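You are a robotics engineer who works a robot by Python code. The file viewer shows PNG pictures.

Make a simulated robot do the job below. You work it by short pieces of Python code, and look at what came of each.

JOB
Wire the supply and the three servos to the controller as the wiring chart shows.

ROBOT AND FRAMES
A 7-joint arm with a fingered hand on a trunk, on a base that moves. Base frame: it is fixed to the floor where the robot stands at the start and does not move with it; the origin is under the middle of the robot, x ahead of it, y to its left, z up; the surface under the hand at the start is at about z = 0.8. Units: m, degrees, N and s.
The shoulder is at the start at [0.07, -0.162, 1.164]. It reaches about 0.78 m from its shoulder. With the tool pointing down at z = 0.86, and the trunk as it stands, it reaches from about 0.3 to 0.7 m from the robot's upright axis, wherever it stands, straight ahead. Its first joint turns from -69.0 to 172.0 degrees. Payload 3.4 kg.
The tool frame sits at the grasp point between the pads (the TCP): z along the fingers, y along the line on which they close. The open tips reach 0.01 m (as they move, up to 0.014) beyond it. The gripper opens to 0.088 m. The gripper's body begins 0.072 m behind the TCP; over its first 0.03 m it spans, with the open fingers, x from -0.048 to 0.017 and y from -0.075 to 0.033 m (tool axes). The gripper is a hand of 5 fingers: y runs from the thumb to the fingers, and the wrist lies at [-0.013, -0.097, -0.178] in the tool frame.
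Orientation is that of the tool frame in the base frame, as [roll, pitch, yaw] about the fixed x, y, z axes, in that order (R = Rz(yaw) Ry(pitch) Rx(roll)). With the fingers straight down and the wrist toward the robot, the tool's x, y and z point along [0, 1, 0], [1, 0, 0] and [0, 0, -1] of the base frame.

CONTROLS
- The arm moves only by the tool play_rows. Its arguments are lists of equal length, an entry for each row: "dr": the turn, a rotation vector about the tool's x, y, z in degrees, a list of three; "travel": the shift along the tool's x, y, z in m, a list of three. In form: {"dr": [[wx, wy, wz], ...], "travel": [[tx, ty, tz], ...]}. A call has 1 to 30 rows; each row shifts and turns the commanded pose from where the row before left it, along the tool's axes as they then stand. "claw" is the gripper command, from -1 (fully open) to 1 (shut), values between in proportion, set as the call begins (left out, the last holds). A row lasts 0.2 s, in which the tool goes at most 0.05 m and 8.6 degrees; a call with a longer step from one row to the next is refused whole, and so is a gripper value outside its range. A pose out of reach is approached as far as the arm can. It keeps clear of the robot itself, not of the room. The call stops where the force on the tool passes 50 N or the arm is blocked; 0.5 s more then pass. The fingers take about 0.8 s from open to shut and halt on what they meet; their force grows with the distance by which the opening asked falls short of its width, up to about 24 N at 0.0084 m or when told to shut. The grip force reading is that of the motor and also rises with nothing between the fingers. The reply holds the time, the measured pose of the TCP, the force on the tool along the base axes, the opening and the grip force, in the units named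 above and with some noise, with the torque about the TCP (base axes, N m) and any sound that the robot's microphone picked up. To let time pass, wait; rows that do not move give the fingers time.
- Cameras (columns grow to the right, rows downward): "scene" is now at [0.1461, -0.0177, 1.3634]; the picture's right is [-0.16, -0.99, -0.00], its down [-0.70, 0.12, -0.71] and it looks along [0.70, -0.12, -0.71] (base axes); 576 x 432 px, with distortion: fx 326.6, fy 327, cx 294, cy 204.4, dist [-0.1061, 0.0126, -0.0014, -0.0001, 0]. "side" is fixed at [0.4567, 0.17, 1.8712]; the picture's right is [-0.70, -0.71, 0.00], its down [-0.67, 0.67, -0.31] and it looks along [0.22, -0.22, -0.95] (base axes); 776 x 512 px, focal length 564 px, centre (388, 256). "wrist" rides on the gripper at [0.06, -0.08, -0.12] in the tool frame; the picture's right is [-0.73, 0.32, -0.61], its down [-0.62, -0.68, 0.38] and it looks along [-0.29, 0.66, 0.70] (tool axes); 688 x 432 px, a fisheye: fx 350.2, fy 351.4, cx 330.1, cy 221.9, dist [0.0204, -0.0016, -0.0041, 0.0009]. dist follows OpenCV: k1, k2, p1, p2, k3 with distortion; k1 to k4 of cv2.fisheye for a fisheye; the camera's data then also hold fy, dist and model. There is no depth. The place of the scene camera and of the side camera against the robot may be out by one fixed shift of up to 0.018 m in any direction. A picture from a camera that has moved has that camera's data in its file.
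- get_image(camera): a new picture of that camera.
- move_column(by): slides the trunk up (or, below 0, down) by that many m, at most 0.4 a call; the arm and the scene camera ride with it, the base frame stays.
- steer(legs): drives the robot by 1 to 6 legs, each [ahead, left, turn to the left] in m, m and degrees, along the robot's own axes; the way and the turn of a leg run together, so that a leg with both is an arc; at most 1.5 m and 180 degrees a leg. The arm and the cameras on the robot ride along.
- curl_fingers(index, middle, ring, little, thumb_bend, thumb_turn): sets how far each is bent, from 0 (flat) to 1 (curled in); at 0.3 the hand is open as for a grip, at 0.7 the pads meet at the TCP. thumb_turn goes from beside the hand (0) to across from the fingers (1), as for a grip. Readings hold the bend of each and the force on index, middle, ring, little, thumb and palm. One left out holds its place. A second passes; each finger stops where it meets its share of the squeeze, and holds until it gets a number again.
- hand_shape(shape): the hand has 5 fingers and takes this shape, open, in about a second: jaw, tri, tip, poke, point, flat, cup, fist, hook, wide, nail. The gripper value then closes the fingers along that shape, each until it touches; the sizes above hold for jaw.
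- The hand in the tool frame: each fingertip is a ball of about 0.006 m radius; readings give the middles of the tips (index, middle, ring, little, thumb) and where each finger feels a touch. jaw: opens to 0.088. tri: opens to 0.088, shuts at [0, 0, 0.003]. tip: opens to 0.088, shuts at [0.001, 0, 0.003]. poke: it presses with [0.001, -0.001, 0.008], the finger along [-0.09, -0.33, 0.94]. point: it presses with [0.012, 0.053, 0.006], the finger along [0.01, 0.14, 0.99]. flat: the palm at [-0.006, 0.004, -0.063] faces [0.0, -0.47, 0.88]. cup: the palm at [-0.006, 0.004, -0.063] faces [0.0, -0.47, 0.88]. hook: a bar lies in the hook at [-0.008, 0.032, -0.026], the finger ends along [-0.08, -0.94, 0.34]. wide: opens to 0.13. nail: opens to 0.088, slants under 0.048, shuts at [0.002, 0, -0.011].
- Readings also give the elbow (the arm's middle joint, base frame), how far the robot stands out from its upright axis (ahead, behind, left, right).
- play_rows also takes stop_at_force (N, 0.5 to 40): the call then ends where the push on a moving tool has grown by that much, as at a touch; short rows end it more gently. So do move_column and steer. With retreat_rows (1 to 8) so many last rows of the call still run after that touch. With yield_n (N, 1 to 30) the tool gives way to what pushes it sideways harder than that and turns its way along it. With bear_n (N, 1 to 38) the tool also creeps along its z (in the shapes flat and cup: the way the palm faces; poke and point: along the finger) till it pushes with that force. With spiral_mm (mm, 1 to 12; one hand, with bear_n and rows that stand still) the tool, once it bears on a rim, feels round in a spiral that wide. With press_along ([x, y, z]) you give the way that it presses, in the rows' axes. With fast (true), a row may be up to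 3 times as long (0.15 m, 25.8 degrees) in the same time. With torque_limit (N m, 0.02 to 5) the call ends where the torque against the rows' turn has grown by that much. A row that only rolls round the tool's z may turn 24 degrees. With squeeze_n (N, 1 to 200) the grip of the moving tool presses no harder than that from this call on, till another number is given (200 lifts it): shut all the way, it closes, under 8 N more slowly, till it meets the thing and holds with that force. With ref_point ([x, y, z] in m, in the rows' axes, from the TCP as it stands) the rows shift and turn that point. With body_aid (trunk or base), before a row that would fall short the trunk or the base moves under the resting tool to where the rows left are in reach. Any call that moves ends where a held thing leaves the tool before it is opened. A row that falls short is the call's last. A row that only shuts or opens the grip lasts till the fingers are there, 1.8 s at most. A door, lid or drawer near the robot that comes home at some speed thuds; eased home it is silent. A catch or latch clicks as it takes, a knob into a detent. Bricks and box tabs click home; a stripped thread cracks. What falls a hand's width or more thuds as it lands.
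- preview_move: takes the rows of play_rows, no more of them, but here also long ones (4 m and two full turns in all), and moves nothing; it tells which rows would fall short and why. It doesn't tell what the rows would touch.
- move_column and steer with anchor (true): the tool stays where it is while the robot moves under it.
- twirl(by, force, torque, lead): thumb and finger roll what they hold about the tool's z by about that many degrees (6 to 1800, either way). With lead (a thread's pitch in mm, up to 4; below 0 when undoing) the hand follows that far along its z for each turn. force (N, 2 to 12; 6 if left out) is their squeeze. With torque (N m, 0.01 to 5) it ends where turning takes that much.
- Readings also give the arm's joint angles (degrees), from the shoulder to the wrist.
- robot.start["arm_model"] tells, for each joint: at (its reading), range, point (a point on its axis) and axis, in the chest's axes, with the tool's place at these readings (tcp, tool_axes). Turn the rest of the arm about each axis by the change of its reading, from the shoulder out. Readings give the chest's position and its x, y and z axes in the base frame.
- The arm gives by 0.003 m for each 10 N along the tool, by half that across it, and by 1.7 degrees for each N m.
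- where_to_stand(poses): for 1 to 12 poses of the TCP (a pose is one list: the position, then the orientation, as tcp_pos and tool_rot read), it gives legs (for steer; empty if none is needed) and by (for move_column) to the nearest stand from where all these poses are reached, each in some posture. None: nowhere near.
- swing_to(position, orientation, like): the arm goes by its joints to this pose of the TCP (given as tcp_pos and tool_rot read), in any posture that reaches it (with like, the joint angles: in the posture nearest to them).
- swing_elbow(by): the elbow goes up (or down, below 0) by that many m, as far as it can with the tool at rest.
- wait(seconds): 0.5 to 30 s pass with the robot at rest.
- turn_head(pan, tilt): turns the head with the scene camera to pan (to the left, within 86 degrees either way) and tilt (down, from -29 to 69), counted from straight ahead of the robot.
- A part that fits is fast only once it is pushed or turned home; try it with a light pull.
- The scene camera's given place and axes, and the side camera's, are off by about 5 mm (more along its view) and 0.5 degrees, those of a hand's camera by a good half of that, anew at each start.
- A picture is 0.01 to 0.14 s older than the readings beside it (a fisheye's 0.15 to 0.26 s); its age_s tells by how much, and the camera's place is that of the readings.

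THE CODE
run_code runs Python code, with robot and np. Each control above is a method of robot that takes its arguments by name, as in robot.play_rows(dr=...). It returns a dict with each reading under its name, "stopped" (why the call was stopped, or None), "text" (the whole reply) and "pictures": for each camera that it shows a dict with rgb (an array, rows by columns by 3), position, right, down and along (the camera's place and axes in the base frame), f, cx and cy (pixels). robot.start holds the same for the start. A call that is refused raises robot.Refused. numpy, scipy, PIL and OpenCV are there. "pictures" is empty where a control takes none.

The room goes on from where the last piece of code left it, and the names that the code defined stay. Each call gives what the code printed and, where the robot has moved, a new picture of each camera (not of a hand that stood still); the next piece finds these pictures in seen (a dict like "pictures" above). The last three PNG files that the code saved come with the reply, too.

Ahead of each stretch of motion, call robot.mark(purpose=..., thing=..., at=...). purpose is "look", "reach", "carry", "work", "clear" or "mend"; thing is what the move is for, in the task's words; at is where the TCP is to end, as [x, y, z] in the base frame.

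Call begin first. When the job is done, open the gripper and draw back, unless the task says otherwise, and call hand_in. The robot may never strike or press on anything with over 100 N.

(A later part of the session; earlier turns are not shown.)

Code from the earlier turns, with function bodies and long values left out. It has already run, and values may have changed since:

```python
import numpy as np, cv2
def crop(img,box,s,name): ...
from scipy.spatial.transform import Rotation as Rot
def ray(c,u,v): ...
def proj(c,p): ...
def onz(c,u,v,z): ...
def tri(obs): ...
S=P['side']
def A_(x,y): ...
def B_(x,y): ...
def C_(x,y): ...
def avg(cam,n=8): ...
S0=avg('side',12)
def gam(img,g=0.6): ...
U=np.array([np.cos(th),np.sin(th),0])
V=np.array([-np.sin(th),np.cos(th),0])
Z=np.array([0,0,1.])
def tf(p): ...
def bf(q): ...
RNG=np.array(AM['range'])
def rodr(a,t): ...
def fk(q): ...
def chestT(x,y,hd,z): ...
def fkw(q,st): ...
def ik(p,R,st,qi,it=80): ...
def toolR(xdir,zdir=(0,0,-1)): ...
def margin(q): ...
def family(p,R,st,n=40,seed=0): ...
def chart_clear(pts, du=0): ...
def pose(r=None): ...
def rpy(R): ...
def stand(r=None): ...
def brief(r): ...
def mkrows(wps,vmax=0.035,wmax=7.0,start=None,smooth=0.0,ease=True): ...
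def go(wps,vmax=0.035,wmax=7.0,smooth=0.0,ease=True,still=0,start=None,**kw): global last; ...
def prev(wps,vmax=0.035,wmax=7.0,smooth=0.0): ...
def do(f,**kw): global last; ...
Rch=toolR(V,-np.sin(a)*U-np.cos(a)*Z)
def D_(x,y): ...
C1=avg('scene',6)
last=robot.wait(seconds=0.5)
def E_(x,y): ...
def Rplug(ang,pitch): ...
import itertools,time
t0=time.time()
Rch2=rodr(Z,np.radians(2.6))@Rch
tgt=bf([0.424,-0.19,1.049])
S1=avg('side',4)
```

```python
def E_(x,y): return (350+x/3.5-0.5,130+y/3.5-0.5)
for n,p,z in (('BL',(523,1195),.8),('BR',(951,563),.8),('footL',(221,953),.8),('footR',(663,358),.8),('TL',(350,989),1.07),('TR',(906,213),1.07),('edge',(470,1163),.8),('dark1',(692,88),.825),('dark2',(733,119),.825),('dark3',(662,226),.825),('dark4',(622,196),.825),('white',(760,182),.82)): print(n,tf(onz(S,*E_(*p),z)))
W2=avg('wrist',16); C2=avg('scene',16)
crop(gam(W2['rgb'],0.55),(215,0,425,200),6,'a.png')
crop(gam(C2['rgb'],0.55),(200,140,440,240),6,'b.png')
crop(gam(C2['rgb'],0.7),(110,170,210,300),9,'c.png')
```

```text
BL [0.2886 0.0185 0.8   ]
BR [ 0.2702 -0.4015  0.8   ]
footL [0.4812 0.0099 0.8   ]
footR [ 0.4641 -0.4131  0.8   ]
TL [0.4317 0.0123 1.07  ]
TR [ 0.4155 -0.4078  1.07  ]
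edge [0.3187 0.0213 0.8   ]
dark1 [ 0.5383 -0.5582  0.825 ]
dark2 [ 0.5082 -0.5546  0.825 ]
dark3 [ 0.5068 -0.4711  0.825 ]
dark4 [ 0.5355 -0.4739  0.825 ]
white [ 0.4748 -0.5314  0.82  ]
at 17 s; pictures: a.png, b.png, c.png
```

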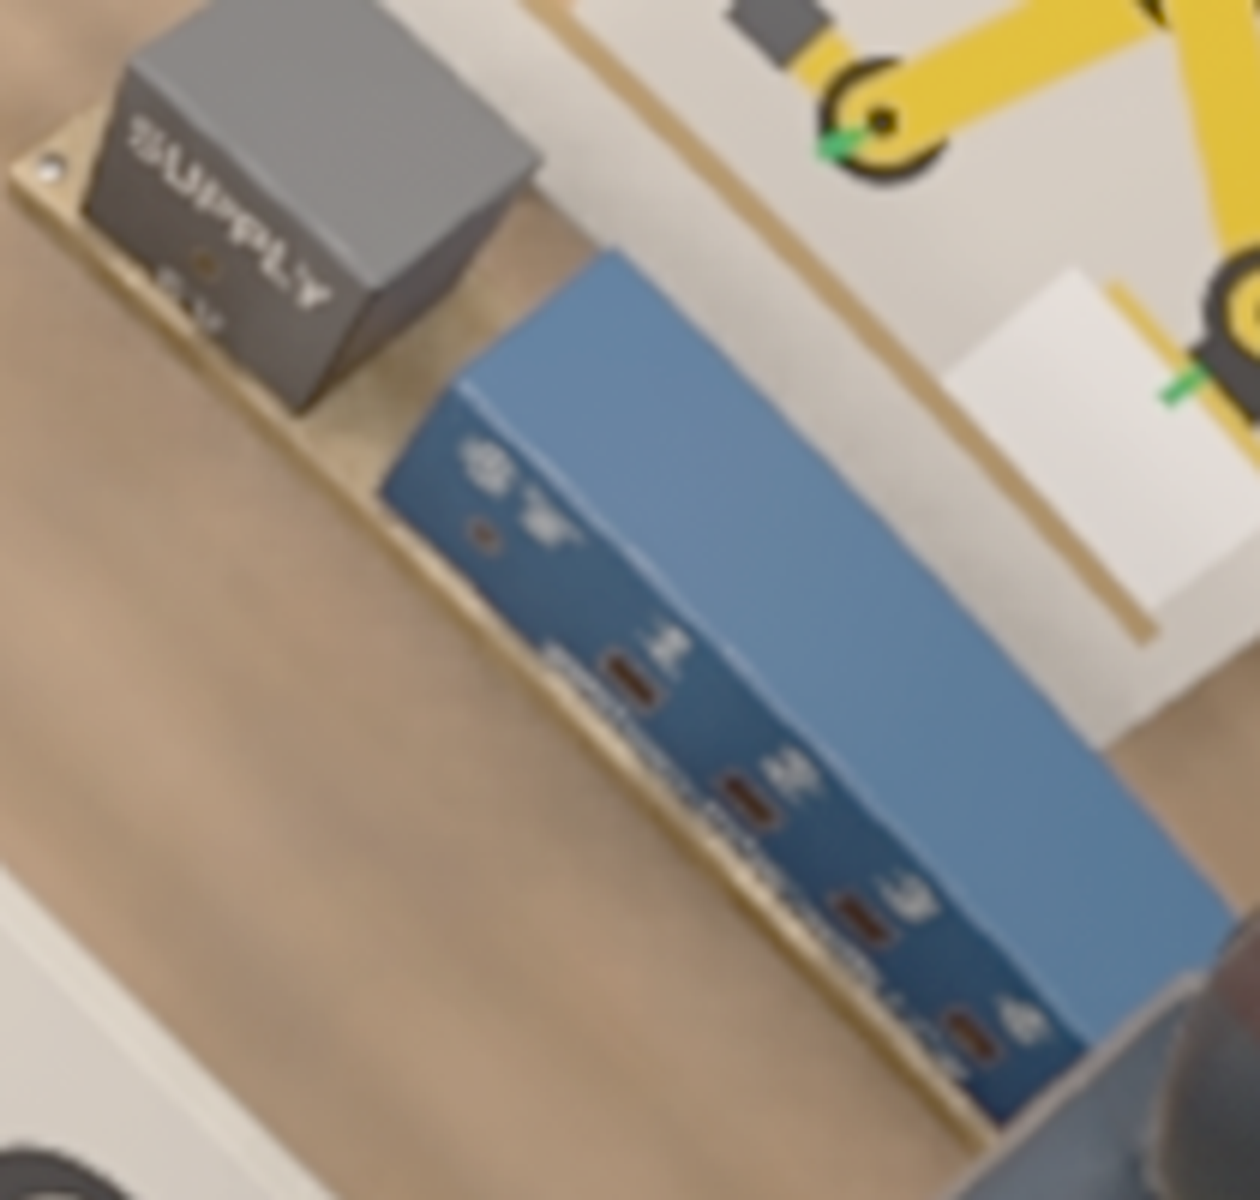

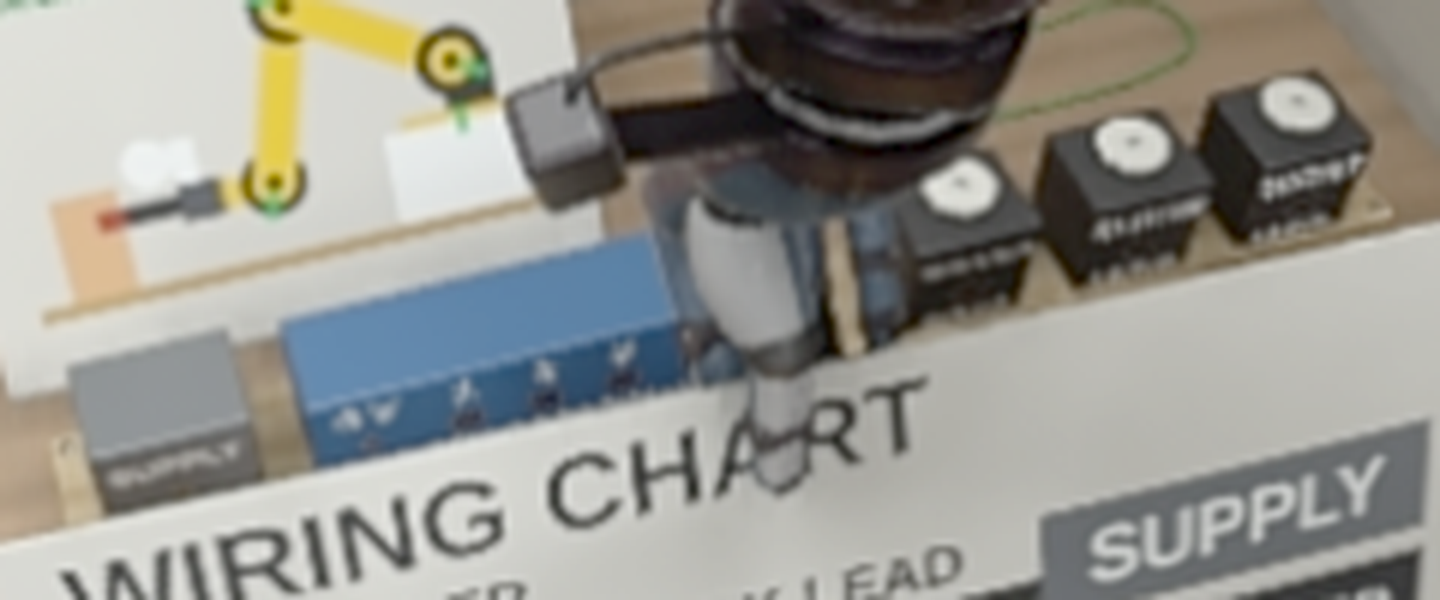

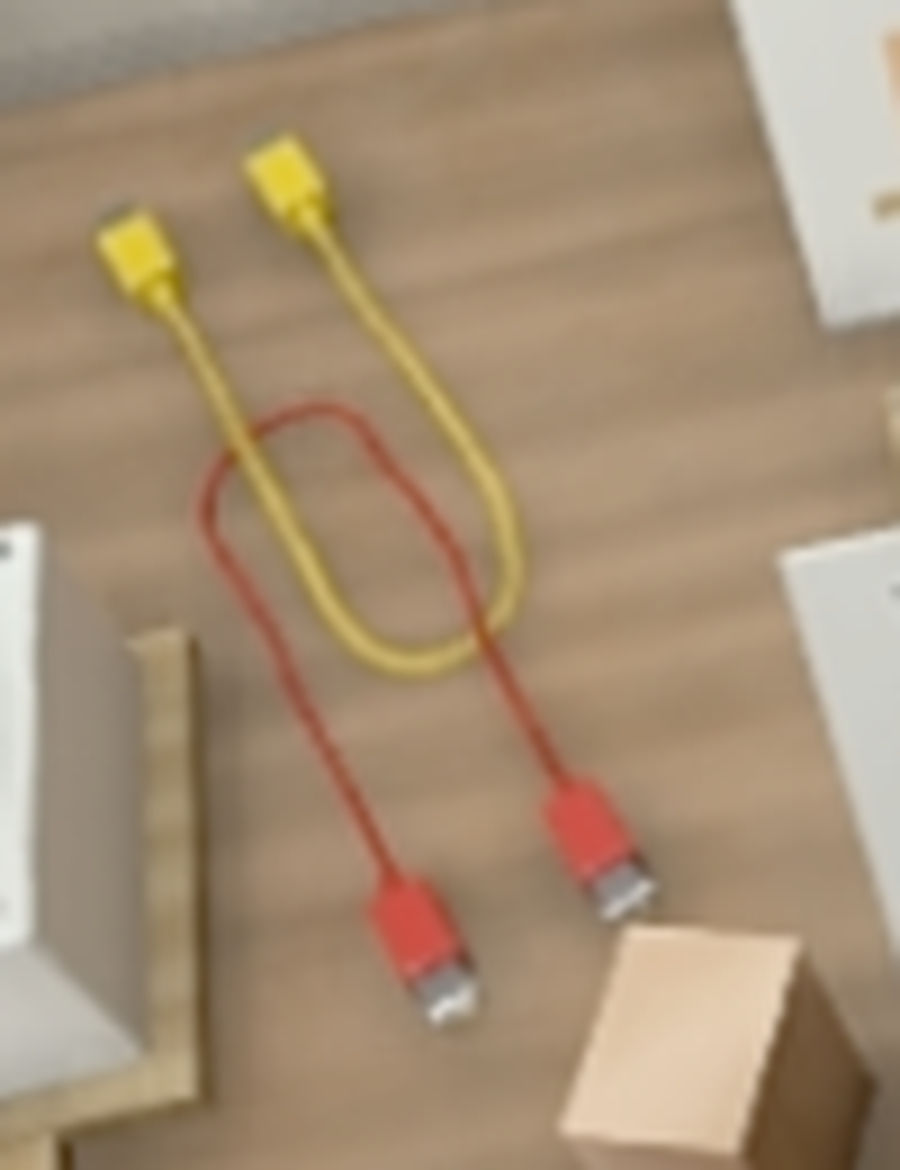

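```python
pz,Rz0,ptz,_=fk(np.zeros(7))
SH=np.array([0.0693,-0.1601,0.0003]); E0=np.array([0.0285,0,-0.3089]); W0=np.array([-0.0285,0,-0.2612])
Rt0=np.array([[0,0.799,-0.6013],[1,0,0],[0,-0.6013,-0.799]]); Rt0/=np.linalg.norm(Rt0,axis=0)
wt=Rz0.T@(ptz[5]-pz)
PS=np.radians(np.arange(0,360,4))
def aik(p,R,st):
    cp,cR=chestT(*st); Rc=cR.T@R; w=cR.T@(p+R@wt-cp)-SH; d=np.linalg.norm(w)
    a,b=np.linalg.norm(E0),np.linalg.norm(W0)
    if d>=a+b or d<0.1: return np.zeros((0,7)),np.zeros((0,3))
    q4=np.arccos((d*d-a*a-b*b)/(2*a*b))+np.arctan(0.0285/0.3089)+np.arctan(0.0285/0.2612)
    R4=rodr(np.array([0,-1.,0]),q4); w0=E0+R4@W0
    Ra=Rot.align_vectors([w],[w0])[0]
    Rs=Rot.from_rotvec(PS[:,None]*(w/d))*Ra
    e=Rs.as_euler('YXZ',degrees=True); q123=-e
    Rw=(Rs*Rot.from_matrix(R4)).inv()*Rot.from_matrix(Rc@Rt0.T)
    f=-Rw.as_euler('ZYZ',degrees=True)
    wr=lambda x:(x+180)%360-180
    f2=np.c_[wr(f[:,0]+180),-f[:,1],wr(f[:,2]+180)]
    s2=np.c_[wr(q123[:,0]+180),wr(180-q123[:,1]),wr(q123[:,2]+180)]
    el=(Rs.apply(E0)+SH)@cR.T+cp
    Q=np.vstack([np.c_[s,np.full(len(PS),np.degrees(q4)),ff] for s in (q123,s2) for ff in (f,f2)]); EL=np.vstack([el]*4)
    ok=np.min(np.minimum(Q-RNG[:,0],RNG[:,1]-Q),1)>0
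    return Q[ok],EL[ok]
import warnings; warnings.filterwarnings('ignore')
TFm=np.array([U,V,Z])
CH=dict(a=np.array([0.279,0.8]),b=np.array([0.43,1.07]),v=(-0.41,0.018))
def clear_pts(q):
    a,b=CH['a'],CH['b']; w=q[...,[0,2]]; t=np.clip((w-a)@(b-a)/((b-a)@(b-a)),0,1)
    d=np.linalg.norm(w-a-t[...,None]*(b-a),axis=-1); dv=np.maximum(0,np.maximum(q[...,1]-CH['v'][1],CH['v'][0]-q[...,1]))
    c=np.hypot(d,dv)
    def box(lo,hi): return np.linalg.norm(np.maximum(0,np.maximum(np.array(lo)-q,q-np.array(hi))),axis=-1)
    c=np.minimum(c,box([0.3,0.25,0.8],[0.66,0.38,1.06]))
    c=np.minimum(c,box([0.65,0.33,0.8],[0.88,0.8,1.12]))
    a=np.array([0.703,0.8]); b=np.array([0.80,0.985]); t=np.clip((w-a)@(b-a)/((b-a)@(b-a)),0,1)
    d=np.linalg.norm(w-a-t[...,None]*(b-a),axis=-1); dv=np.maximum(0,np.maximum(q[...,1]-0.03,-0.243-q[...,1]))
    c=np.minimum(c,np.hypot(d,dv))
    return np.minimum(np.minimum(c,q[...,1]+0.68),np.minimum(0.89-q[...,0],q[...,2]-0.8))
def score(p,R,st):
    Q,EL=aik(p,R,st)
    if len(Q)==0: return Q,np.zeros(0),np.zeros(0),EL
    cp,cR=chestT(*st); sh=cR@SH+cp; w=p+R@wt
    f=np.linspace(0,1,9)[None,:,None]
    pts=np.concatenate([sh+(EL[:,None]-sh)*f,EL[:,None]+(w-EL[:,None])*f],1)@TFm.T
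    cl=clear_pts(pts).min(1); mg=np.min(np.minimum(Q-RNG[:,0],RNG[:,1]-Q),1)
    return Q,cl,mg,EL
def best(p,R,st,br=None):
    Q,cl,mg,EL=score(p,R,st)
    if len(Q)==0: return -9,None
    s=np.minimum((cl-0.05)/0.05,mg/20)
    if br is not None: s=np.where(br(Q),s,-8)
    i=np.argmax(s); return s[i],(Q[i].round(0),round(cl[i],3),round(mg[i]),tf(EL[i]).round(2))
def ST(u,v,hd,z): b=bf([u,v,0]); return (b[0],b[1],hd,z)
Q,EL=aik(*pose(),stand()); i=np.argmin(np.abs(Q-last['joint angles']).sum(1)); print(Q[i].round(1),last['joint angles'],EL[i],last['elbow'])
print('wall',tf(onz(S,620,325,0)),tf(onz(S,740,412,0)))
for nm,br in (('q3<0',lambda Q:Q[:,2]<0),('q3>0',lambda Q:Q[:,2]>0)):
  for hd in (10,40,70,100):
    out=[]
    for u0 in (0.0,0.06,0.12):
      for dv in np.arange(-0.2,0.55,0.075):
        for zc in (1.12,1.2,1.28,1.36):
            s,b=best(bf([0.595,-0.2,0.825]),Rplug(0,10),ST(u0,-0.2+dv,hd,zc),br); out.append((s,u0,round(dv,3),zc,b))
    out.sort(key=lambda x:-x[0])
    for o in out[:3]: print(nm,hd,round(o[0],2),*o[1:])
```

```text
[ 112.    37.7 -126.9  111.    87.8  -56.5   58.9] [110.7, 38.4, -124.7, 111.2, 86.9, -58.3, 59.2] [ 0.316  -0.3334  1.3664] [0.3152, -0.3353, 1.3589]
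wall [ 0.0605 -0.6609  0.    ] [-0.3862 -0.6346  0.    ]
q3<0 10 0.59 0.12 0.175 1.36 (array([  65.,   12., -135.,   62., -119.,   69.,   -7.]), np.float64(0.083), 12, array([ 0.46, -0.22,  1.21]))
q3<0 10 0.57 0.12 0.25 1.36 (array([  64.,   23., -132.,   65., -126.,   66.,  -11.]), np.float64(0.078), 15, array([ 0.45, -0.21,  1.22]))
q3<0 10 0.52 0.12 0.325 1.36 (array([  65.,   29., -136.,   63., -126.,   57.,  -14.]), np.float64(0.076), 11, array([ 0.44, -0.17,  1.23]))
q3<0 40 1.05 0.12 0.475 1.12 (array([ -41.,  126.,  -56.,   98., -133.,   17.,    8.]), np.float64(0.102), 21, array([0.5 , 0.  , 1.23]))
q3<0 40 1.01 0.12 0.325 1.12 (array([ -33.,  126.,  -34.,  119., -122.,   49.,    2.]), np.float64(0.1), 21, array([ 0.49, -0.14,  1.25]))
q3<0 40 1.0 0.12 0.325 1.36 (array([  49.,   65., -122.,   78., -136.,   53.,    0.]), np.float64(0.1), 25, array([ 0.49, -0.16,  1.25]))
q3<0 70 1.56 0.12 0.325 1.2 (array([ -30.,  105.,  -79.,  106.,   24.,  -28., -133.]), np.float64(0.128), 36, array([ 0.57, -0.02,  1.25]))
q3<0 70 1.52 0.12 0.4 1.2 (array([ -24.,   99.,  -96.,   93.,    1.,  -19., -112.]), np.float64(0.126), 42, array([0.57, 0.03, 1.22]))
q3<0 70 1.49 0.12 0.175 1.36 (array([  32.,   73., -117.,   89., -131.,   51.,   25.]), np.float64(0.126), 30, array([ 0.57, -0.14,  1.26]))
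q3<0 100 1.63 0.12 0.175 1.2 (array([ -21.,   97., -104.,  111.,    6.,  -23.,  -91.]), np.float64(0.132), 33, array([0.59, 0.04, 1.21]))
q3<0 100 1.62 0.12 0.1 1.28 (array([ -30.,   89.,  -74.,  104.,   47.,  -32., -129.]), np.float64(0.131), 36, array([ 0.59, -0.04,  1.25]))
q3<0 100 1.61 0.12 0.175 1.28 (array([ -27.,   84.,  -91.,   98.,   24.,  -23., -107.]), np.float64(0.131), 39, array([0.58, 0.02, 1.23]))
q3>0 10 0.85 0.12 0.475 1.2 (array([ 86.,  -0., 128.,  82., -76., -14.,  -2.]), np.float64(0.092), 19, array([0.5 , 0.1 , 1.16]))
q3>0 10 0.85 0.12 0.475 1.12 (array([ 99.,  -1., 128.,  92., -86., -15.,  -3.]), np.float64(0.092), 19, array([0.5 , 0.1 , 1.15]))
q3>0 10 0.71 0.12 0.4 1.28 (array([ 76.,  -9., 131.,  78., -80.,  -7.,  14.]), np.float64(0.091), 14, array([0.48, 0.07, 1.19]))
q3>0 40 1.28 0.12 0.475 1.2 (array([ 69.,  29., 121.,  89., -51., -36., -16.]), np.float64(0.114), 26, array([0.55, 0.14, 1.09]))
q3>0 40 1.27 0.12 0.4 1.2 (array([ 71.,  16., 120., 101., -47., -36., -14.]), np.float64(0.113), 27, array([0.55, 0.14, 1.09]))
q3>0 40 1.18 0.12 0.4 1.12 (array([102.,  25., 122., 111., -43., -22., -47.]), np.float64(0.109), 25, array([0.57, 0.1 , 1.16]))
q3>0 70 1.62 0.12 0.325 1.2 (array([ 130.,   73.,  115.,  106.,   15.,  -26., -118.]), np.float64(0.131), 32, array([0.59, 0.01, 1.23]))
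q3>0 70 1.58 0.12 0.4 1.2 (array([125.,  80., 110.,  93., -12., -19., -93.]), np.float64(0.129), 37, array([0.58, 0.05, 1.21]))
q3>0 70 1.41 0.12 0.4 1.28 (array([ 131.,   95.,  119.,   79.,   23.,  -20., -138.]), np.float64(0.121), 28, array([0.55, 0.01, 1.24]))
q3>0 100 1.63 0.12 0.175 1.2 (array([133.,  83.,  99., 111.,  -1., -23., -82.]), np.float64(0.133), 33, array([0.59, 0.06, 1.2 ]))
q3>0 100 1.63 0.12 0.325 1.2 (array([129., 104.,  84.,  88., -46., -28., -37.]), np.float64(0.131), 41, array([0.57, 0.12, 1.14]))
q3>0 100 1.57 0.12 0.25 1.28 (array([130., 104., 105.,  88.,   3., -19., -90.]), np.float64(0.129), 40, array([0.57, 0.05, 1.21]))
at 17 s; pictures: none, as the robot has not moved
```

```python
def onplane(c,u,v,n,d):
    o,r=ray(c,u,v); return o+r*(d-o@n)/(r@n)
def F_(x,y): return (215+x/6-0.5,y/6-0.5)
def G_(x,y): return (320+x/7-0.5,200+y/7-0.5)
for n,a,b in (('supTFL',(128,66),(283,1067)),('supTFR',(375,290),(422,858)),('supTBR',(541,160),(273,750)),('ctlTFL',(457,380),(470,797)),('ctlTBL',(612,247),(322,688)),('railFL',(12,178),(250,1150))):
    p,e=tri([(W2,*F_(*a)),(S0,*G_(*b))]); print(n,tf(p),e)
for n,a in dict(sup=(204,263),v6=(485,537),p1=(630,681),p2=(748,802),p3=(862,920),p4=(972,1037),ctlBFL=(380,492),ctlTFL=(457,380)).items(): print(n,tf(onplane(W2,*F_(*a),U,0.615)))
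br=lambda Q:(Q[:,2]<0)&(Q[:,1]<78)
def search(poses,hds=(10,25,40,55,70,85),us=(0.0,0.06,0.12),vs=np.arange(-0.38,0.45,0.06),zs=(1.2,1.28,1.36,1.43),br=br,top=5):
    out=[]
    for hd in hds:
      for u0 in us:
        for v0 in vs:
          for zc in zs:
            st=ST(u0,v0,hd,zc); m=9; bs=[]
            for p,R in poses:
                s,b=best(p,R,st,br); m=min(m,s); bs.append(b)
                if m<-0.5: break
            if m>=-0.5: out.append((m,hd,u0,round(v0,2),zc,bs))
    out.sort(key=lambda x:-x[0])
    for o in out[:top]:
        print(round(o[0],2),o[1:5])
        for b in o[5]: print('    ',*b)
    return out
t0=time.time()
BP=(bf([0.417,-0.475,0.808]),Rplug(125.6,10))
o=search([BP],top=4); print(time.time()-t0)
o=search([(bf([0.595,-0.03,0.825]),Rplug(0,10)),(bf([0.56,-0.12,0.825]),Rplug(0,10))],top=4)
```

```text
supTFL [ 0.6075 -0.0027  0.8716] [0.0029, 0.0029]
supTFR [ 0.6094 -0.0658  0.8711] [0.0018, 0.0018]
supTBR [ 0.657 -0.066  0.871] [0.0014, 0.0014]
ctlTFL [ 0.6093 -0.0871  0.868 ] [0.0024, 0.0024]
ctlTBL [ 0.657  -0.0873  0.867 ] [0.0013, 0.0013]
railFL [0.6086 0.0153 0.8114] [0.002, 0.002]
sup [ 0.615  -0.0322  0.8299]
v6 [ 0.615  -0.1109  0.8282]
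p1 [ 0.615  -0.1514  0.828 ]
p2 [ 0.615  -0.1853  0.8275]
p3 [ 0.615  -0.2189  0.8273]
p4 [ 0.615  -0.253   0.8269]
ctlBFL [ 0.615  -0.0884  0.812 ]
ctlTFL [ 0.615  -0.0881  0.8616]
1.27 (10, 0.0, np.float64(-0.38), 1.43)
     [  9.   5.  -3.  52.  49. -43. -60.] 0.113 28 [ 0.15 -0.56  1.13]
1.27 (10, 0.0, np.float64(-0.32), 1.36)
     [  3.  16.  -4.  75.  50. -55. -46.] 0.113 26 [ 0.11 -0.56  1.06]
1.27 (10, 0.0, np.float64(-0.32), 1.43)
     [ 12.  18. -20.  49.  71. -38. -62.] 0.113 41 [ 0.16 -0.57  1.15]
1.27 (10, 0.0, np.float64(-0.26), 1.36)
     [  6.  30. -16.  70.  69. -48. -49.] 0.113 33 [ 0.13 -0.57  1.09]
1.0888595581054688
1.06 (85, 0.12, np.float64(-0.08), 1.36)
     [  48.   64. -122.   84. -108.   59.   25.] 0.132 22 [ 0.58 -0.02  1.25]
     [  34.   71. -117.   95.   58.  -55. -142.] 0.103 26 [ 0.58 -0.07  1.25]
1.06 (85, 0.12, np.float64(-0.02), 1.36)
     [  41.   70. -120.   88. -114.   55.   28.] 0.134 26 [0.58 0.01 1.25]
     [  29.   73. -122.   95.   51.  -47. -136.] 0.103 25 [ 0.58 -0.02  1.25]
1.05 (85, 0.12, np.float64(0.04), 1.36)
     [  30.   74. -115.   90. -121.   49.   31.] 0.136 32 [0.58 0.04 1.26]
     [  22.   73. -124.   93.   42.  -39. -129.] 0.103 23 [0.58 0.02 1.25]
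1.02 (85, 0.12, np.float64(0.1), 1.36)
     [  14.   76. -106.   88. -127.   43.   34.] 0.138 37 [0.58 0.07 1.26]
     [  12.   72. -124.   88.   32.  -32. -118.] 0.101 23 [0.57 0.06 1.24]
at 17 s; pictures: none, as the robot has not moved
```

```python
I=lambda v,u=0.595,pt=10:(bf([u,v,0.83]),Rplug(0,pt))
print('black+insert'); o=search([BP,I(-0.03),I(-0.11,0.56)],top=4,hds=(10,25,40,55,70,85,100))
print('servos'); o=search([I(-0.55),I(-0.39),I(-0.29)],top=3,hds=(10,25,40,55,70,85,100))
print('all ports'); o=search([I(-0.55),I(-0.39),I(-0.19),(bf([0.55,-0.3,0.808]),Rplug(70,10))],top=3,hds=(10,25,40,55,70,85,100))
print('green'); o=search([(bf([0.726,-0.356,0.808]),Rplug(88,10)),I(-0.19)],top=3,hds=(10,25,40,55,70,85,100))
print('red'); o=search([(bf([0.554,0.112,0.808]),Rplug(200,10))],top=3,hds=(10,25,40,55,70,85,100))
print('yel'); o=search([(bf([0.81,0.184,0.808]),Rplug(20,10))],top=3,hds=(10,25,40,55,70,85,100),us=(0.06,0.12,0.18))
```

```text
black+insert
0.75 (70, 0.06, np.float64(-0.14), 1.36)
     [-47.  37. -20.  18.  25.  64.  54.] 0.11 16 [ 0.3  -0.39  1.17]
     [  63.   39. -132.   57.  -90.   66.    3.] 0.102 15 [ 0.49 -0.06  1.23]
     [  61.   51. -131.   78. -105.   63.   18.] 0.087 16 [ 0.52 -0.12  1.24]
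0.67 (85, 0.06, np.float64(-0.2), 1.36)
     [ -53.   37.  -54.   34. -104.  -67. -140.] 0.105 13 [ 0.34 -0.41  1.19]
     [  57.   49. -126.   53.  -85.   64.    1.] 0.099 17 [ 0.49 -0.06  1.23]
     [  49.   62. -116.   76. -103.   64.   16.] 0.086 17 [ 0.51 -0.13  1.24]
0.67 (70, 0.12, np.float64(-0.14), 1.36)
     [ -52.   41.  -51.   35. -117.  -66. -145.] 0.098 14 [ 0.36 -0.41  1.19]
     [  64.   40. -131.   72.  -97.   68.   18.] 0.125 13 [ 0.56 -0.06  1.23]
     [  59.   51. -130.   90.   69.  -67. -149.] 0.101 14 [ 0.57 -0.12  1.24]
0.6 (85, 0.12, np.float64(-0.26), 1.36)
     [-54.  45. -60.  66.  94.  68.  13.] 0.107 12 [ 0.44 -0.46  1.21]
     [  62.   39. -132.   54.  -79.   67.    8.] 0.11 14 [ 0.52 -0.07  1.22]
     [  61.   50. -131.   79.   85.  -63. -153.] 0.096 16 [ 0.55 -0.12  1.24]
servos
1.45 (100, 0.12, np.float64(-0.32), 1.36)
     [ -34.   66.  -84.   73.   31.  -17. -117.] 0.123 32 [ 0.55 -0.33  1.23]
     [  -3.   77.  -95.   88.   59.  -35. -141.] 0.127 31 [ 0.57 -0.26  1.26]
     [   7.   77.  -88.   87. -110.   50.   28.] 0.127 31 [ 0.57 -0.23  1.26]
1.42 (100, 0.12, np.float64(-0.38), 1.36)
     [ -34.   71.  -74.   81.   45.  -26. -134.] 0.127 32 [ 0.56 -0.37  1.25]
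     [   5.   77.  -93.   88. -114.   43.   32.] 0.127 38 [ 0.57 -0.3   1.26]
     [  34.   73. -111.   84. -101.   53.   25.] 0.126 28 [ 0.57 -0.25  1.26]
1.38 (85, 0.12, np.float64(-0.32), 1.43)
     [ -10.   61.  -93.   59. -124.   26.   26.] 0.119 40 [ 0.53 -0.39  1.26]
     [  25.   60. -118.   70. -112.   41.   27.] 0.123 29 [ 0.56 -0.3   1.27]
     [  34.   55. -115.   66. -104.   52.   19.] 0.121 29 [ 0.55 -0.25  1.26]
all ports
0.11 (40, 0.12, np.float64(-0.32), 1.28)
     [  77.   65. -139.  102. -130.   72.    7.] 0.093 8 [ 0.52 -0.59  1.23]
     [  81.   37. -140.   97.   69.  -75. -163.] 0.125 6 [ 0.56 -0.44  1.22]
     [  79.    2. -141.   61.  -82.   77.    6.] 0.108 4 [ 0.51 -0.26  1.2 ]
     [  71.   36. -140.  112.   17.  -79.  169.] 0.056 2 [ 0.55 -0.45  1.18]
0.08 (70, 0.12, np.float64(-0.32), 1.36)
     [  20.   77. -110.   87. -135.   45.   26.] 0.132 29 [ 0.56 -0.46  1.27]
     [  48.   65. -122.   90. -122.   62.   24.] 0.129 19 [ 0.58 -0.38  1.25]
     [  65.   36. -134.   68.  -92.   67.   16.] 0.122 13 [ 0.55 -0.22  1.23]
     [  47.   54. -135.  101.    7.  -73. -168.] 0.054 4 [ 0.57 -0.35  1.21]
0.08 (85, 0.12, np.float64(-0.32), 1.36)
     [   2.   75. -112.   82.   40.  -28. -132.] 0.129 35 [ 0.57 -0.37  1.25]
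     [  31.   74. -116.   91. -121.   50.   31.] 0.13 31 [ 0.58 -0.32  1.26]
     [  58.   55. -127.   76.  -97.   63.   20.] 0.125 18 [ 0.56 -0.2   1.24]
     [  32.   63. -128.  101.    3.  -72. -156.] 0.054 9 [ 0.57 -0.29  1.21]
green
1.51 (100, 0.12, np.float64(-0.26), 1.36)
     [ -29.   57.  -91.   41.  -50.  -39. -109.] 0.139 37 [ 0.52 -0.28  1.19]
     [  29.   74. -108.   85. -104.   51.   26.] 0.126 30 [ 0.57 -0.14  1.26]
1.25 (100, 0.12, np.float64(-0.32), 1.36)
     [ -21.   65.  -91.   53.  -40.  -37. -123.] 0.158 44 [ 0.55 -0.3   1.21]
     [  41.   70. -114.   80.  -97.   56.   21.] 0.124 25 [ 0.56 -0.17  1.25]
1.22 (85, 0.12, np.float64(-0.2), 1.36)
     [ -15.   62. -100.   42.  -56.  -38. -114.] 0.146 40 [ 0.53 -0.28  1.2 ]
     [  45.   69. -122.   89. -112.   57.   28.] 0.13 24 [ 0.58 -0.16  1.25]
red
2.01 (55, 0.12, np.float64(-0.02), 1.36)
     [  48.   44. -106.   58.  -26.   33.   81.] 0.151 41 [ 0.54 -0.09  1.19]
2.01 (55, 0.12, np.float64(0.04), 1.36)
     [  43.   52. -101.   63.  -27.   33.   76.] 0.151 46 [ 0.54 -0.08  1.2 ]
2.01 (55, 0.12, np.float64(0.1), 1.28)
     [  51.   71. -106.   86.  -34.   32.   83.] 0.151 41 [ 0.55 -0.1   1.19]
yel
0.33 (70, 0.18, np.float64(0.1), 1.2)
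     [  84.   63. -130.   79.   68.  -74.  164.] 0.066 7 [0.66 0.09 1.16]
0.31 (85, 0.18, np.float64(0.04), 1.2)
     [  80.   75. -128.   77.   71.  -74.  164.] 0.066 7 [0.66 0.09 1.17]
0.29 (70, 0.18, np.float64(0.16), 1.2)
     [  85.   72. -132.   86.   63.  -73.  164.] 0.065 8 [0.66 0.1  1.17]
at 17 s; pictures: none, as the robot has not moved
```

```python
def path_samples(wps,step=0.04,ang=10):
    out=[wps[0]]
    for (p0,Ra),(p1,Rb) in zip(wps[:-1],wps[1:]):
        rv=Rot.from_matrix(Ra.T@Rb).as_rotvec(); n=int(np.ceil(max(np.linalg.norm(p1-p0)/step,np.degrees(np.linalg.norm(rv))/ang,1)))
        for k in range(1,n+1): out.append((p0+(p1-p0)*k/n,Ra@Rot.from_rotvec(rv*k/n).as_matrix()))
    return out
def dp(samples,sts,qstart=None,jump=30,verbose=False):
    if not isinstance(sts,list): sts=[sts]*len(samples)
    prevQ=None; back=[]; data=[]
    for (p,R),st in zip(samples,sts):
        Q,cl,mg,EL=score(p,R,st)
        if len(Q)==0: return -9,None
        s=np.minimum((cl-0.05)/0.05,mg/20); sc=np.exp(-3*s)
        if prevQ is None:
            val=s.copy(); cost=sc.copy()
            if qstart is not None:
                d=np.abs(Q-qstart).max(1); cost=cost+np.where(d<jump,d/10,1e6)
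            back.append(None)
        else:
            D=np.abs(Q[:,None]-prevQ[None]); Dm=D.max(2)
            M=cost[None]+np.where(Dm<jump,(D**2).sum(2)/2000,1e6)
            j=M.argmin(1); cost=M[np.arange(len(Q)),j]+sc; val=np.minimum(val[j],s); back.append(j)
            if cost.min()>=1e6: return -8,None
        prevQ=Q; data.append((Q,cl,mg,EL))
    i=cost.argmin(); v=val[i]; tr=[]
    for k in range(len(samples)-1,-1,-1):
        Q,cl,mg,EL=data[k]; tr.append((Q[i],cl[i],mg[i],tf(EL[i])))
        if k: i=back[k][i]
    return v,tr[::-1]
def showtr(tr,every=3):
    for k,t in enumerate(tr):
        if k%every==0 or k==len(tr)-1: print('   ',k,t[0].round(0),round(t[1],3),round(t[2]),t[3].round(2))
def PL(u,v,z,ang,pt=10): return (bf([u,v,z]),Rplug(ang,pt))
cw=path_samples([PL(.417,-.475,.808,125.6),PL(.43,-.50,.95,125.6),PL(.52,-.48,1.09,110),PL(.60,-.3,1.09,55),PL(.59,-.15,1.05,0),PL(.56,-.11,.83,0),PL(.595,-.03,.83,0)],0.06,12)
ccw=path_samples([PL(.417,-.475,.808,125.6),PL(.43,-.50,.95,125.6),PL(.50,-.46,1.09,160),PL(.54,-.35,1.09,230),PL(.54,-.25,1.09,300),PL(.59,-.15,1.05,360),PL(.56,-.11,.83,0),PL(.595,-.03,.83,0)],0.06,12)
t0=time.time()
for nm,sm in (('cw',cw),('ccw',ccw)):
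    out=[]
    for hd in (25,45,65,85):
      for u0 in (0.06,0.12):
        for v0 in (-0.32,-0.26,-0.2,-0.14,-0.08):
          for zc in (1.25,1.33):
            st=ST(u0,v0,hd,zc)
            if best(*sm[0],st)[0]<0 or best(*sm[-1],st)[0]<0: continue
            v,tr=dp(sm,st); out.append((v,hd,u0,v0,zc,tr))
    out.sort(key=lambda x:-x[0])
    for o in out[:2]:
        print(nm,o[:5])
        if o[5]: showtr(o[5])
print(time.time()-t0)
```

```text
cw (np.float64(-0.029182110275287332), 45, 0.06, -0.08, 1.33)
    0 [ 153.  112.  110.   44. -126.  -58. -138.] 0.113 17 [ 0.32 -0.43  1.2 ]
    3 [ 153.   86.   90.   71. -108.  -71. -146.] 0.088 10 [ 0.39 -0.42  1.33]
    6 [ 153.   60.   91.   87. -103.  -68. -126.] 0.126 13 [ 0.42 -0.37  1.44]
    9 [ 136.   39.  112.  118.  -60.  -52. -125.] 0.196 26 [ 0.47 -0.25  1.48]
    12 [ 121.   11.  132.  128.  -20.  -33. -102.] 0.198 15 [ 0.47 -0.08  1.47]
    15 [113. -12. 141. 118.  24.   5. -94.] 0.19 6 [0.42 0.04 1.43]
    18 [ 92. -19. 142. 100.  25.  18. -67.] 0.11 4 [0.4  0.07 1.32]
    21 [ 74. -17. 143.  70.   8.  31. -39.] 0.058 4 [0.4  0.05 1.23]
    22 [ 71. -17. 139.  56.  11.  42. -40.] 0.069 6 [0.39 0.05 1.21]
cw (-8, 25, 0.12, -0.14, 1.25)
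ccw (np.float64(-0.029182110275287332), 45, 0.06, -0.08, 1.33)
    0 [153. 112. 110.  44.  54.  58.  42.] 0.113 17 [ 0.32 -0.43  1.2 ]
    3 [153.  86.  90.  71.  72.  71.  34.] 0.088 10 [ 0.39 -0.42  1.33]
    6 [166.  65.  97.  70.  34.  78.  42.] 0.114 3 [ 0.4  -0.39  1.43]
    9 [158.  63. 122.  71.   8.  79.  36.] 0.193 2 [ 0.42 -0.37  1.43]
    12 [135.  51. 140.  76.   2.  79.  16.] 0.248 2 [ 0.47 -0.29  1.44]
    15 [119.  24. 134.  89.  15.  70. -19.] 0.25 11 [ 0.5  -0.14  1.44]
    18 [111.  -1. 128. 104.  26.  56. -51.] 0.259 19 [ 0.46 -0.01  1.42]
    21 [110. -13. 136. 108.  22.  36. -65.] 0.219 10 [0.42 0.04 1.42]
    24 [102. -17. 143. 106.  16.  17. -66.] 0.147 4 [0.41 0.06 1.37]
    27 [ 76. -15. 146.  79.   2.  21. -36.] 0.049 1 [0.4  0.05 1.23]
    29 [ 71. -17. 139.  56.  11.  42. -40.] 0.069 6 [0.39 0.05 1.21]
ccw (np.float64(-0.33784066361798704), 65, 0.06, -0.26, 1.25)
    0 [135.  94. 107. 102. 100.  68.   3.] 0.113 13 [ 0.47 -0.49  1.21]
    3 [160.  72.  67. 115.  89.  80.  12.] 0.088 1 [ 0.49 -0.46  1.32]
    6 [165.  44.  76. 107.  51.  77.  29.] 0.114 4 [ 0.45 -0.39  1.45]
    9 [164.  41.  97. 102.  30.  74.  28.] 0.193 6 [ 0.45 -0.37  1.46]
    12 [160.  41. 121.  98.   9.  75.  27.] 0.248 6 [ 0.46 -0.35  1.45]
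    15 [144.  27. 133. 100.   5.  75.   6.] 0.25 6 [ 0.46 -0.24  1.45]
    18 [131.   5. 134. 105.  11.  69. -25.] 0.259 12 [ 0.41 -0.12  1.44]
    21 [122.  -9. 134. 104.  13.  57. -49.] 0.219 13 [ 0.36 -0.05  1.4 ]
    24 [112. -15. 139. 102.  15.  41. -59.] 0.147 8 [ 0.35 -0.02  1.34]
    27 [ 88. -12. 147.  81.  12.  38. -39.] 0.033 0 [ 0.37 -0.02  1.22]
    29 [ 81.  -7. 146.  49.   8.  61. -34.] 0.045 1 [ 0.39 -0.03  1.18]
2.773776054382324
at 17 s; pictures: none, as the robot has not moved
```

```python
for st in (ST(0,0,0,1.16),ST(0,0,0,1.2),ST(0.03,-0.1,0,1.285),ST(0.06,-0.2,30,1.285),ST(0.1,-0.28,70,1.3)):
    Q,cl,mg,EL=score(*BP,st); print(np.round(st,2))
    k=[i for i in range(len(Q)) if mg[i]>8 and cl[i]>0.07 and Q[i,5]<0 ]
    for i in k[::max(1,len(k)//7)]: print('   ',Q[i].round(0),round(cl[i],3),round(mg[i]),tf(EL[i]).round(2))
def track(q,samples,sts,k0=0.15):
    out=[]; q=np.array(q,float); mid=RNG.mean(1); half=(RNG[:,1]-RNG[:,0])/2
    if not isinstance(sts,list): sts=[sts]*len(samples)
    for (p,R),st in zip(samples,sts):
        pp,RR,pts,axs=fkw(q,st); J=np.vstack([np.cross(axs,pp-pts).T,0.2*axs.T]); n=np.linalg.svd(J)[2][-1]
        x=(q-mid)/half; g=-(np.sign(x)*np.maximum(np.abs(x)-0.6,0)**2)*200*k0
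        q=q+n*(n@g)
        q,ok=ik(p,R,st,q,40); pp,RR,pts,axs=fkw(q,st)
        seg=np.vstack([np.linspace(pts[1],pts[3],9),np.linspace(pts[3],pts[5],9)])@TFm.T
        out.append((q.copy(),clear_pts(seg).min(),margin(q) if ok else -99,tf(pts[3])))
    return out
```

```text
[0.   0.   0.   1.16]
    [  75.   60. -111.   50.  153.  -56.  -81.] 0.113 11 [ 0.16 -0.45  1.11]
    [  72.   61. -105.   50.  149.  -57.  -79.] 0.113 15 [ 0.16 -0.45  1.1 ]
    [ 69.  61. -99.  50. 144. -58. -77.] 0.113 20 [ 0.16 -0.45  1.09]
    [ 66.  61. -92.  50. 140. -59. -76.] 0.113 22 [ 0.15 -0.45  1.09]
    [ 63.  61. -86.  50. 135. -60. -74.] 0.113 21 [ 0.15 -0.45  1.08]
    [ 60.  61. -79.  50. 131. -62. -73.] 0.113 19 [ 0.15 -0.45  1.08]
    [ 57.  61. -73.  50. 127. -63. -72.] 0.113 18 [ 0.15 -0.45  1.07]
    [ 54.  60. -67.  50. 123. -64. -70.] 0.113 17 [ 0.15 -0.45  1.06]
    [ 51.  59. -61.  50. 119. -66. -69.] 0.113 15 [ 0.14 -0.44  1.06]
    [ 48.  59. -55.  50. 115. -68. -68.] 0.113 13 [ 0.14 -0.44  1.05]
    [ 46.  58. -49.  50. 111. -69. -68.] 0.113 12 [ 0.14 -0.44  1.05]
    [ 44.  57. -44.  50. 107. -71. -67.] 0.113 10 [ 0.14 -0.44  1.04]
    [ 42.  55. -38.  50. 104. -73. -67.] 0.113 8 [ 0.14 -0.43  1.03]
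[0.  0.  0.  1.2]
    [  65.   55. -102.   39.  153.  -58.  -86.] 0.113 11 [ 0.18 -0.43  1.11]
    [ 63.  55. -97.  39. 148. -59. -84.] 0.113 16 [ 0.18 -0.43  1.11]
    [ 61.  55. -91.  39. 144. -60. -83.] 0.113 20 [ 0.17 -0.43  1.1 ]
    [ 59.  55. -86.  39. 140. -61. -82.] 0.113 20 [ 0.17 -0.43  1.1 ]
    [ 56.  55. -80.  39. 135. -62. -80.] 0.113 19 [ 0.17 -0.43  1.09]
    [ 54.  55. -75.  39. 131. -63. -79.] 0.113 18 [ 0.17 -0.43  1.09]
    [ 52.  55. -69.  39. 127. -64. -78.] 0.113 17 [ 0.16 -0.43  1.09]
    [ 50.  54. -64.  39. 123. -65. -77.] 0.113 16 [ 0.16 -0.43  1.08]
    [ 48.  53. -58.  39. 119. -66. -76.] 0.113 15 [ 0.16 -0.43  1.08]
    [ 47.  53. -53.  39. 115. -68. -76.] 0.113 13 [ 0.16 -0.43  1.07]
    [ 45.  52. -48.  39. 111. -69. -75.] 0.113 12 [ 0.16 -0.42  1.07]
    [ 44.  51. -43.  39. 107. -70. -75.] 0.113 11 [ 0.16 -0.42  1.06]
    [ 43.  50. -39.  39. 103. -72. -74.] 0.113 9 [ 0.16 -0.42  1.06]
[ 0.05 -0.09  0.    1.28]
    [  54.   57. -101.   63.  151.  -33.  -83.] 0.113 13 [ 0.18 -0.53  1.17]
    [ 47.  57. -88.  63. 139. -35. -76.] 0.113 25 [ 0.17 -0.53  1.16]
    [ 40.  57. -75.  63. 128. -39. -71.] 0.113 36 [ 0.16 -0.53  1.14]
    [ 34.  55. -63.  63. 118. -42. -67.] 0.113 39 [ 0.15 -0.53  1.13]
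    [ 28.  53. -51.  63. 110. -47. -65.] 0.113 34 [ 0.14 -0.52  1.11]
    [ 23.  50. -41.  63. 102. -51. -63.] 0.113 30 [ 0.14 -0.51  1.1 ]
    [ 20.  47. -31.  63.  95. -55. -62.] 0.113 26 [ 0.13 -0.5   1.09]
    [ 18.  44. -22.  63.  88. -60. -62.] 0.113 21 [ 0.13 -0.49  1.07]
    [ 16.  40. -14.  63.  82. -64. -62.] 0.113 17 [ 0.13 -0.48  1.06]
    [ 15.  36.  -7.  63.  76. -69. -63.] 0.113 12 [ 0.13 -0.46  1.05]
[ 0.09 -0.19 30.    1.28]
    [-31.  24.  38.  95.  72. -66. -54.] 0.113 15 [ 0.12 -0.5   1.04]
    [-27.  20.  42.  95.  68. -72. -56.] 0.113 9 [ 0.12 -0.48  1.02]
    [-48.  53.  12.  95. 100. -29. -50.] 0.079 18 [ 0.16 -0.6   1.14]
    [-46.  48.  17.  95.  94. -35. -49.] 0.091 20 [ 0.15 -0.59  1.13]
    [-43.  43.  21.  95.  89. -41. -48.] 0.105 23 [ 0.13 -0.58  1.11]
    [-41.  38.  25.  95.  84. -47. -49.] 0.113 25 [ 0.12 -0.56  1.09]
    [-38.  33.  29.  95.  80. -54. -50.] 0.113 27 [ 0.12 -0.54  1.07]
    [-34.  28.  33.  95.  76. -60. -52.] 0.113 21 [ 0.11 -0.52  1.05]
[ 0.15 -0.26 70.    1.3 ]
    [-57.  -6.  56.  96.  91. -49. -66.] 0.113 9 [ 0.14 -0.51  1.12]
    [-54.  -7.  59.  96.  89. -52. -66.] 0.113 12 [ 0.14 -0.5   1.11]
    [-52.  -8.  63.  96.  86. -55. -66.] 0.113 14 [ 0.14 -0.49  1.1 ]
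    [-49. -10.  66.  96.  84. -59. -66.] 0.113 13 [ 0.14 -0.48  1.09]
    [-47. -11.  69.  96.  82. -62. -67.] 0.113 12 [ 0.14 -0.47  1.08]
    [-44. -11.  73.  96.  80. -65. -67.] 0.113 12 [ 0.14 -0.46  1.07]
    [-41. -12.  76.  96.  78. -68. -68.] 0.113 11 [ 0.14 -0.45  1.06]
    [-39. -13.  80.  96.  76. -71. -69.] 0.113 10 [ 0.14 -0.44  1.06]
at 17 s; pictures: none, as the robot has not moved
```

```python
crop(gam(S0['rgb'],0.6),(570,270,776,450),5,'a.png')
p,R=pose()
wp=[(p,R),(p-0.05*R[:,2]+0.01*Z,R),(bf([0.45,-0.36,1.13]),Rplug(100,0)),PL(0.44,-0.50,1.08,115,5),PL(0.435,-0.50,0.98,125.6,8)]
tr=track(last['joint angles'],path_samples(wp,0.03,7),stand()); showtr(tr,2)
prev(wp[1:])
q=tr[-1][0]; st=ST(0,0,0,1.195)
showtr(track(q,path_samples([PL(0.435,-0.50,0.89,125.6,8),PL(0.417,-0.475,0.81,125.6,8)],0.03,7),st),1)
```

```text
0 [ 110.   39. -124.  111.   87.  -59.   59.] 0.183 22 [ 0.25 -0.39  1.36]
    2 [ 114.   38. -119.  106.   96.  -65.   52.] 0.237 16 [ 0.25 -0.38  1.38]
    4 [ 116.   50. -120.  110.   88.  -60.   45.] 0.242 21 [ 0.2  -0.42  1.37]
    6 [ 117.   61. -120.  111.   84.  -56.   34.] 0.226 25 [ 0.15 -0.45  1.35]
    8 [ 116.   71. -118.  108.   85.  -49.   19.] 0.208 29 [ 0.11 -0.47  1.33]
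    10 [ 111.   74. -116.   95.  102.  -48.   -9.] 0.204 31 [ 0.1  -0.48  1.31]
    12 [ 103.   73. -112.   77.  121.  -52.  -37.] 0.149 29 [ 0.11 -0.47  1.3 ]
    14 [  93.   69. -109.   62.  133.  -57.  -57.] 0.108 24 [ 0.13 -0.47  1.29]
    16 [  83.   64. -105.   52.  141.  -60.  -70.] 0.098 21 [ 0.16 -0.46  1.26]
    17 [  78.   60. -103.   44.  144.  -63.  -77.] 0.093 18 [ 0.17 -0.45  1.24]
15 every row is in reach
fingertips at the last pose, as now bent (base frame): [[0.509, -0.414, 0.976], [0.519, -0.425, 0.974], [0.529, -0.435, 0.975], [0.538, -0.446, 0.983], [0.505, -0.425, 0.976]]
    0 [  77.   59. -102.   43.  144.  -64.  -77.] 0.093 17 [ 0.17 -0.45  1.15]
    1 [  73.   60. -101.   45.  144.  -61.  -79.] 0.102 20 [ 0.17 -0.45  1.14]
    2 [ 69.  59. -99.  46. 145. -57. -80.] 0.11 19 [ 0.16 -0.45  1.13]
    3 [ 64.  58. -97.  46. 146. -55. -83.] 0.118 18 [ 0.16 -0.44  1.11]
at 17 s; pictures: scene, wrist, side, a.png
```

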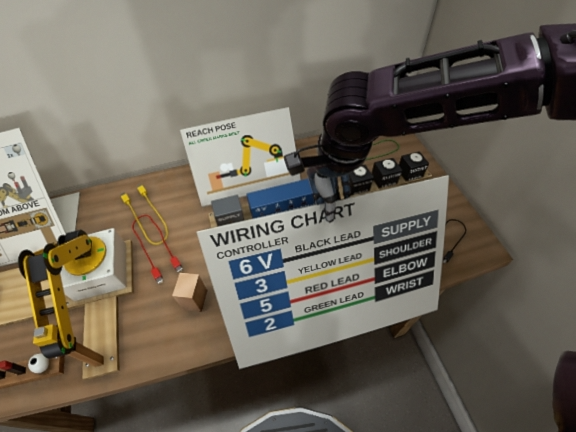

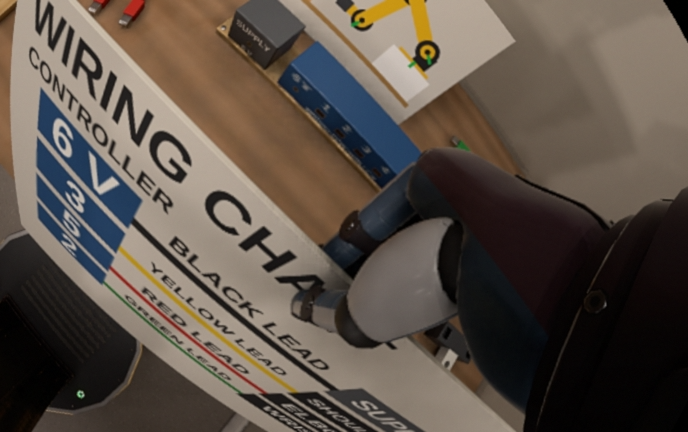

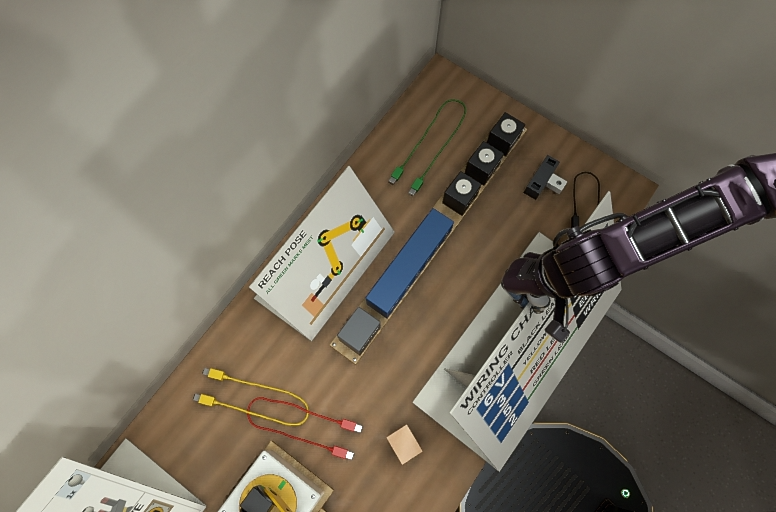

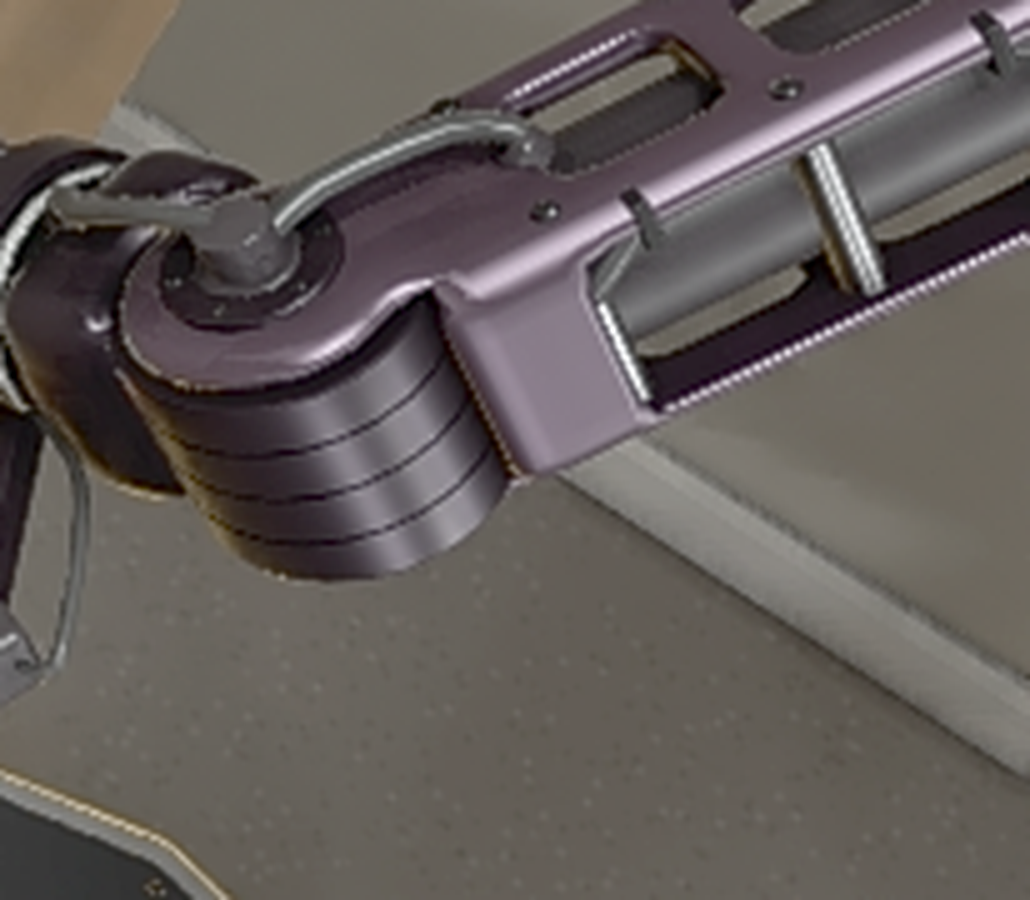

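```python
H_=lambda x,y:(570+x/5-0.5,270+y/5-0.5)
print('skirt foot',tf(onz(S,*H_(570,478),0)),tf(onz(S,*H_(1020,775),0)))
print('skirt top back z=.08',tf(onz(S,*H_(660,432),0.08)),tf(onz(S,*H_(1020,675),0.08)))
robot.mark(purpose='clear',thing='wiring chart',at=wp[1][0].tolist())
last=robot.play_rows(dr=[[0,0,0]],travel=[[0,0,0]],claw=0.1); brief(last)
go([wp[1]],vmax=0.02)
```

```text
skirt foot [-0.1725 -0.6641  0.    ] [-0.489  -0.6611  0.    ]
skirt top back z=.08 [-0.1779 -0.691   0.08  ] [-0.4235 -0.6842  0.08  ]
t 18.9 stop None tcp(uvz) [ 0.4223 -0.1904  1.0488] x [-0.0471  0.9989 -0.0017] z [-0.4252 -0.0216 -0.9048]
  F(uvz) [-0.5 -0.2 -0.6] T [0.01 0.03 0.01] w 0.0396 ff 0.0 [0.0, 0.1, 0.0, 0.1, 0.0, 0.0] q [110.6, 38.3, -124.7, 111.1, 87.0, -58.2, 59.1] elb [ 0.2563 -0.384   1.3576] chest [ 0.0001 -0.0024  1.2853]
  > mean force: [0.33, -0.21, 0.2]
  > joints allow a turn about the tool's z of: [80.0, -90.0]
t 20.1 stop None tcp(uvz) [ 0.4439 -0.1883  1.1037] x [-0.0471  0.9989 -0.0017] z [-0.4268 -0.0217 -0.9041]
  F(uvz) [-0.5  0.7  0.3] T [-0.01  0.02 -0.01] w 0.0395 ff 0.1 [0.0, 0.0, 0.0, 0.0, 0.0, 0.0] q [114.9, 37.3, -119.9, 105.7, 95.9, -64.4, 52.1] elb [ 0.2555 -0.3739  1.3787] chest [ 0.0001 -0.0024  1.2853]
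  > joints allow a turn about the tool's z of: [70.0, -80.0]
at 20 s; pictures: scene, wrist, side
```

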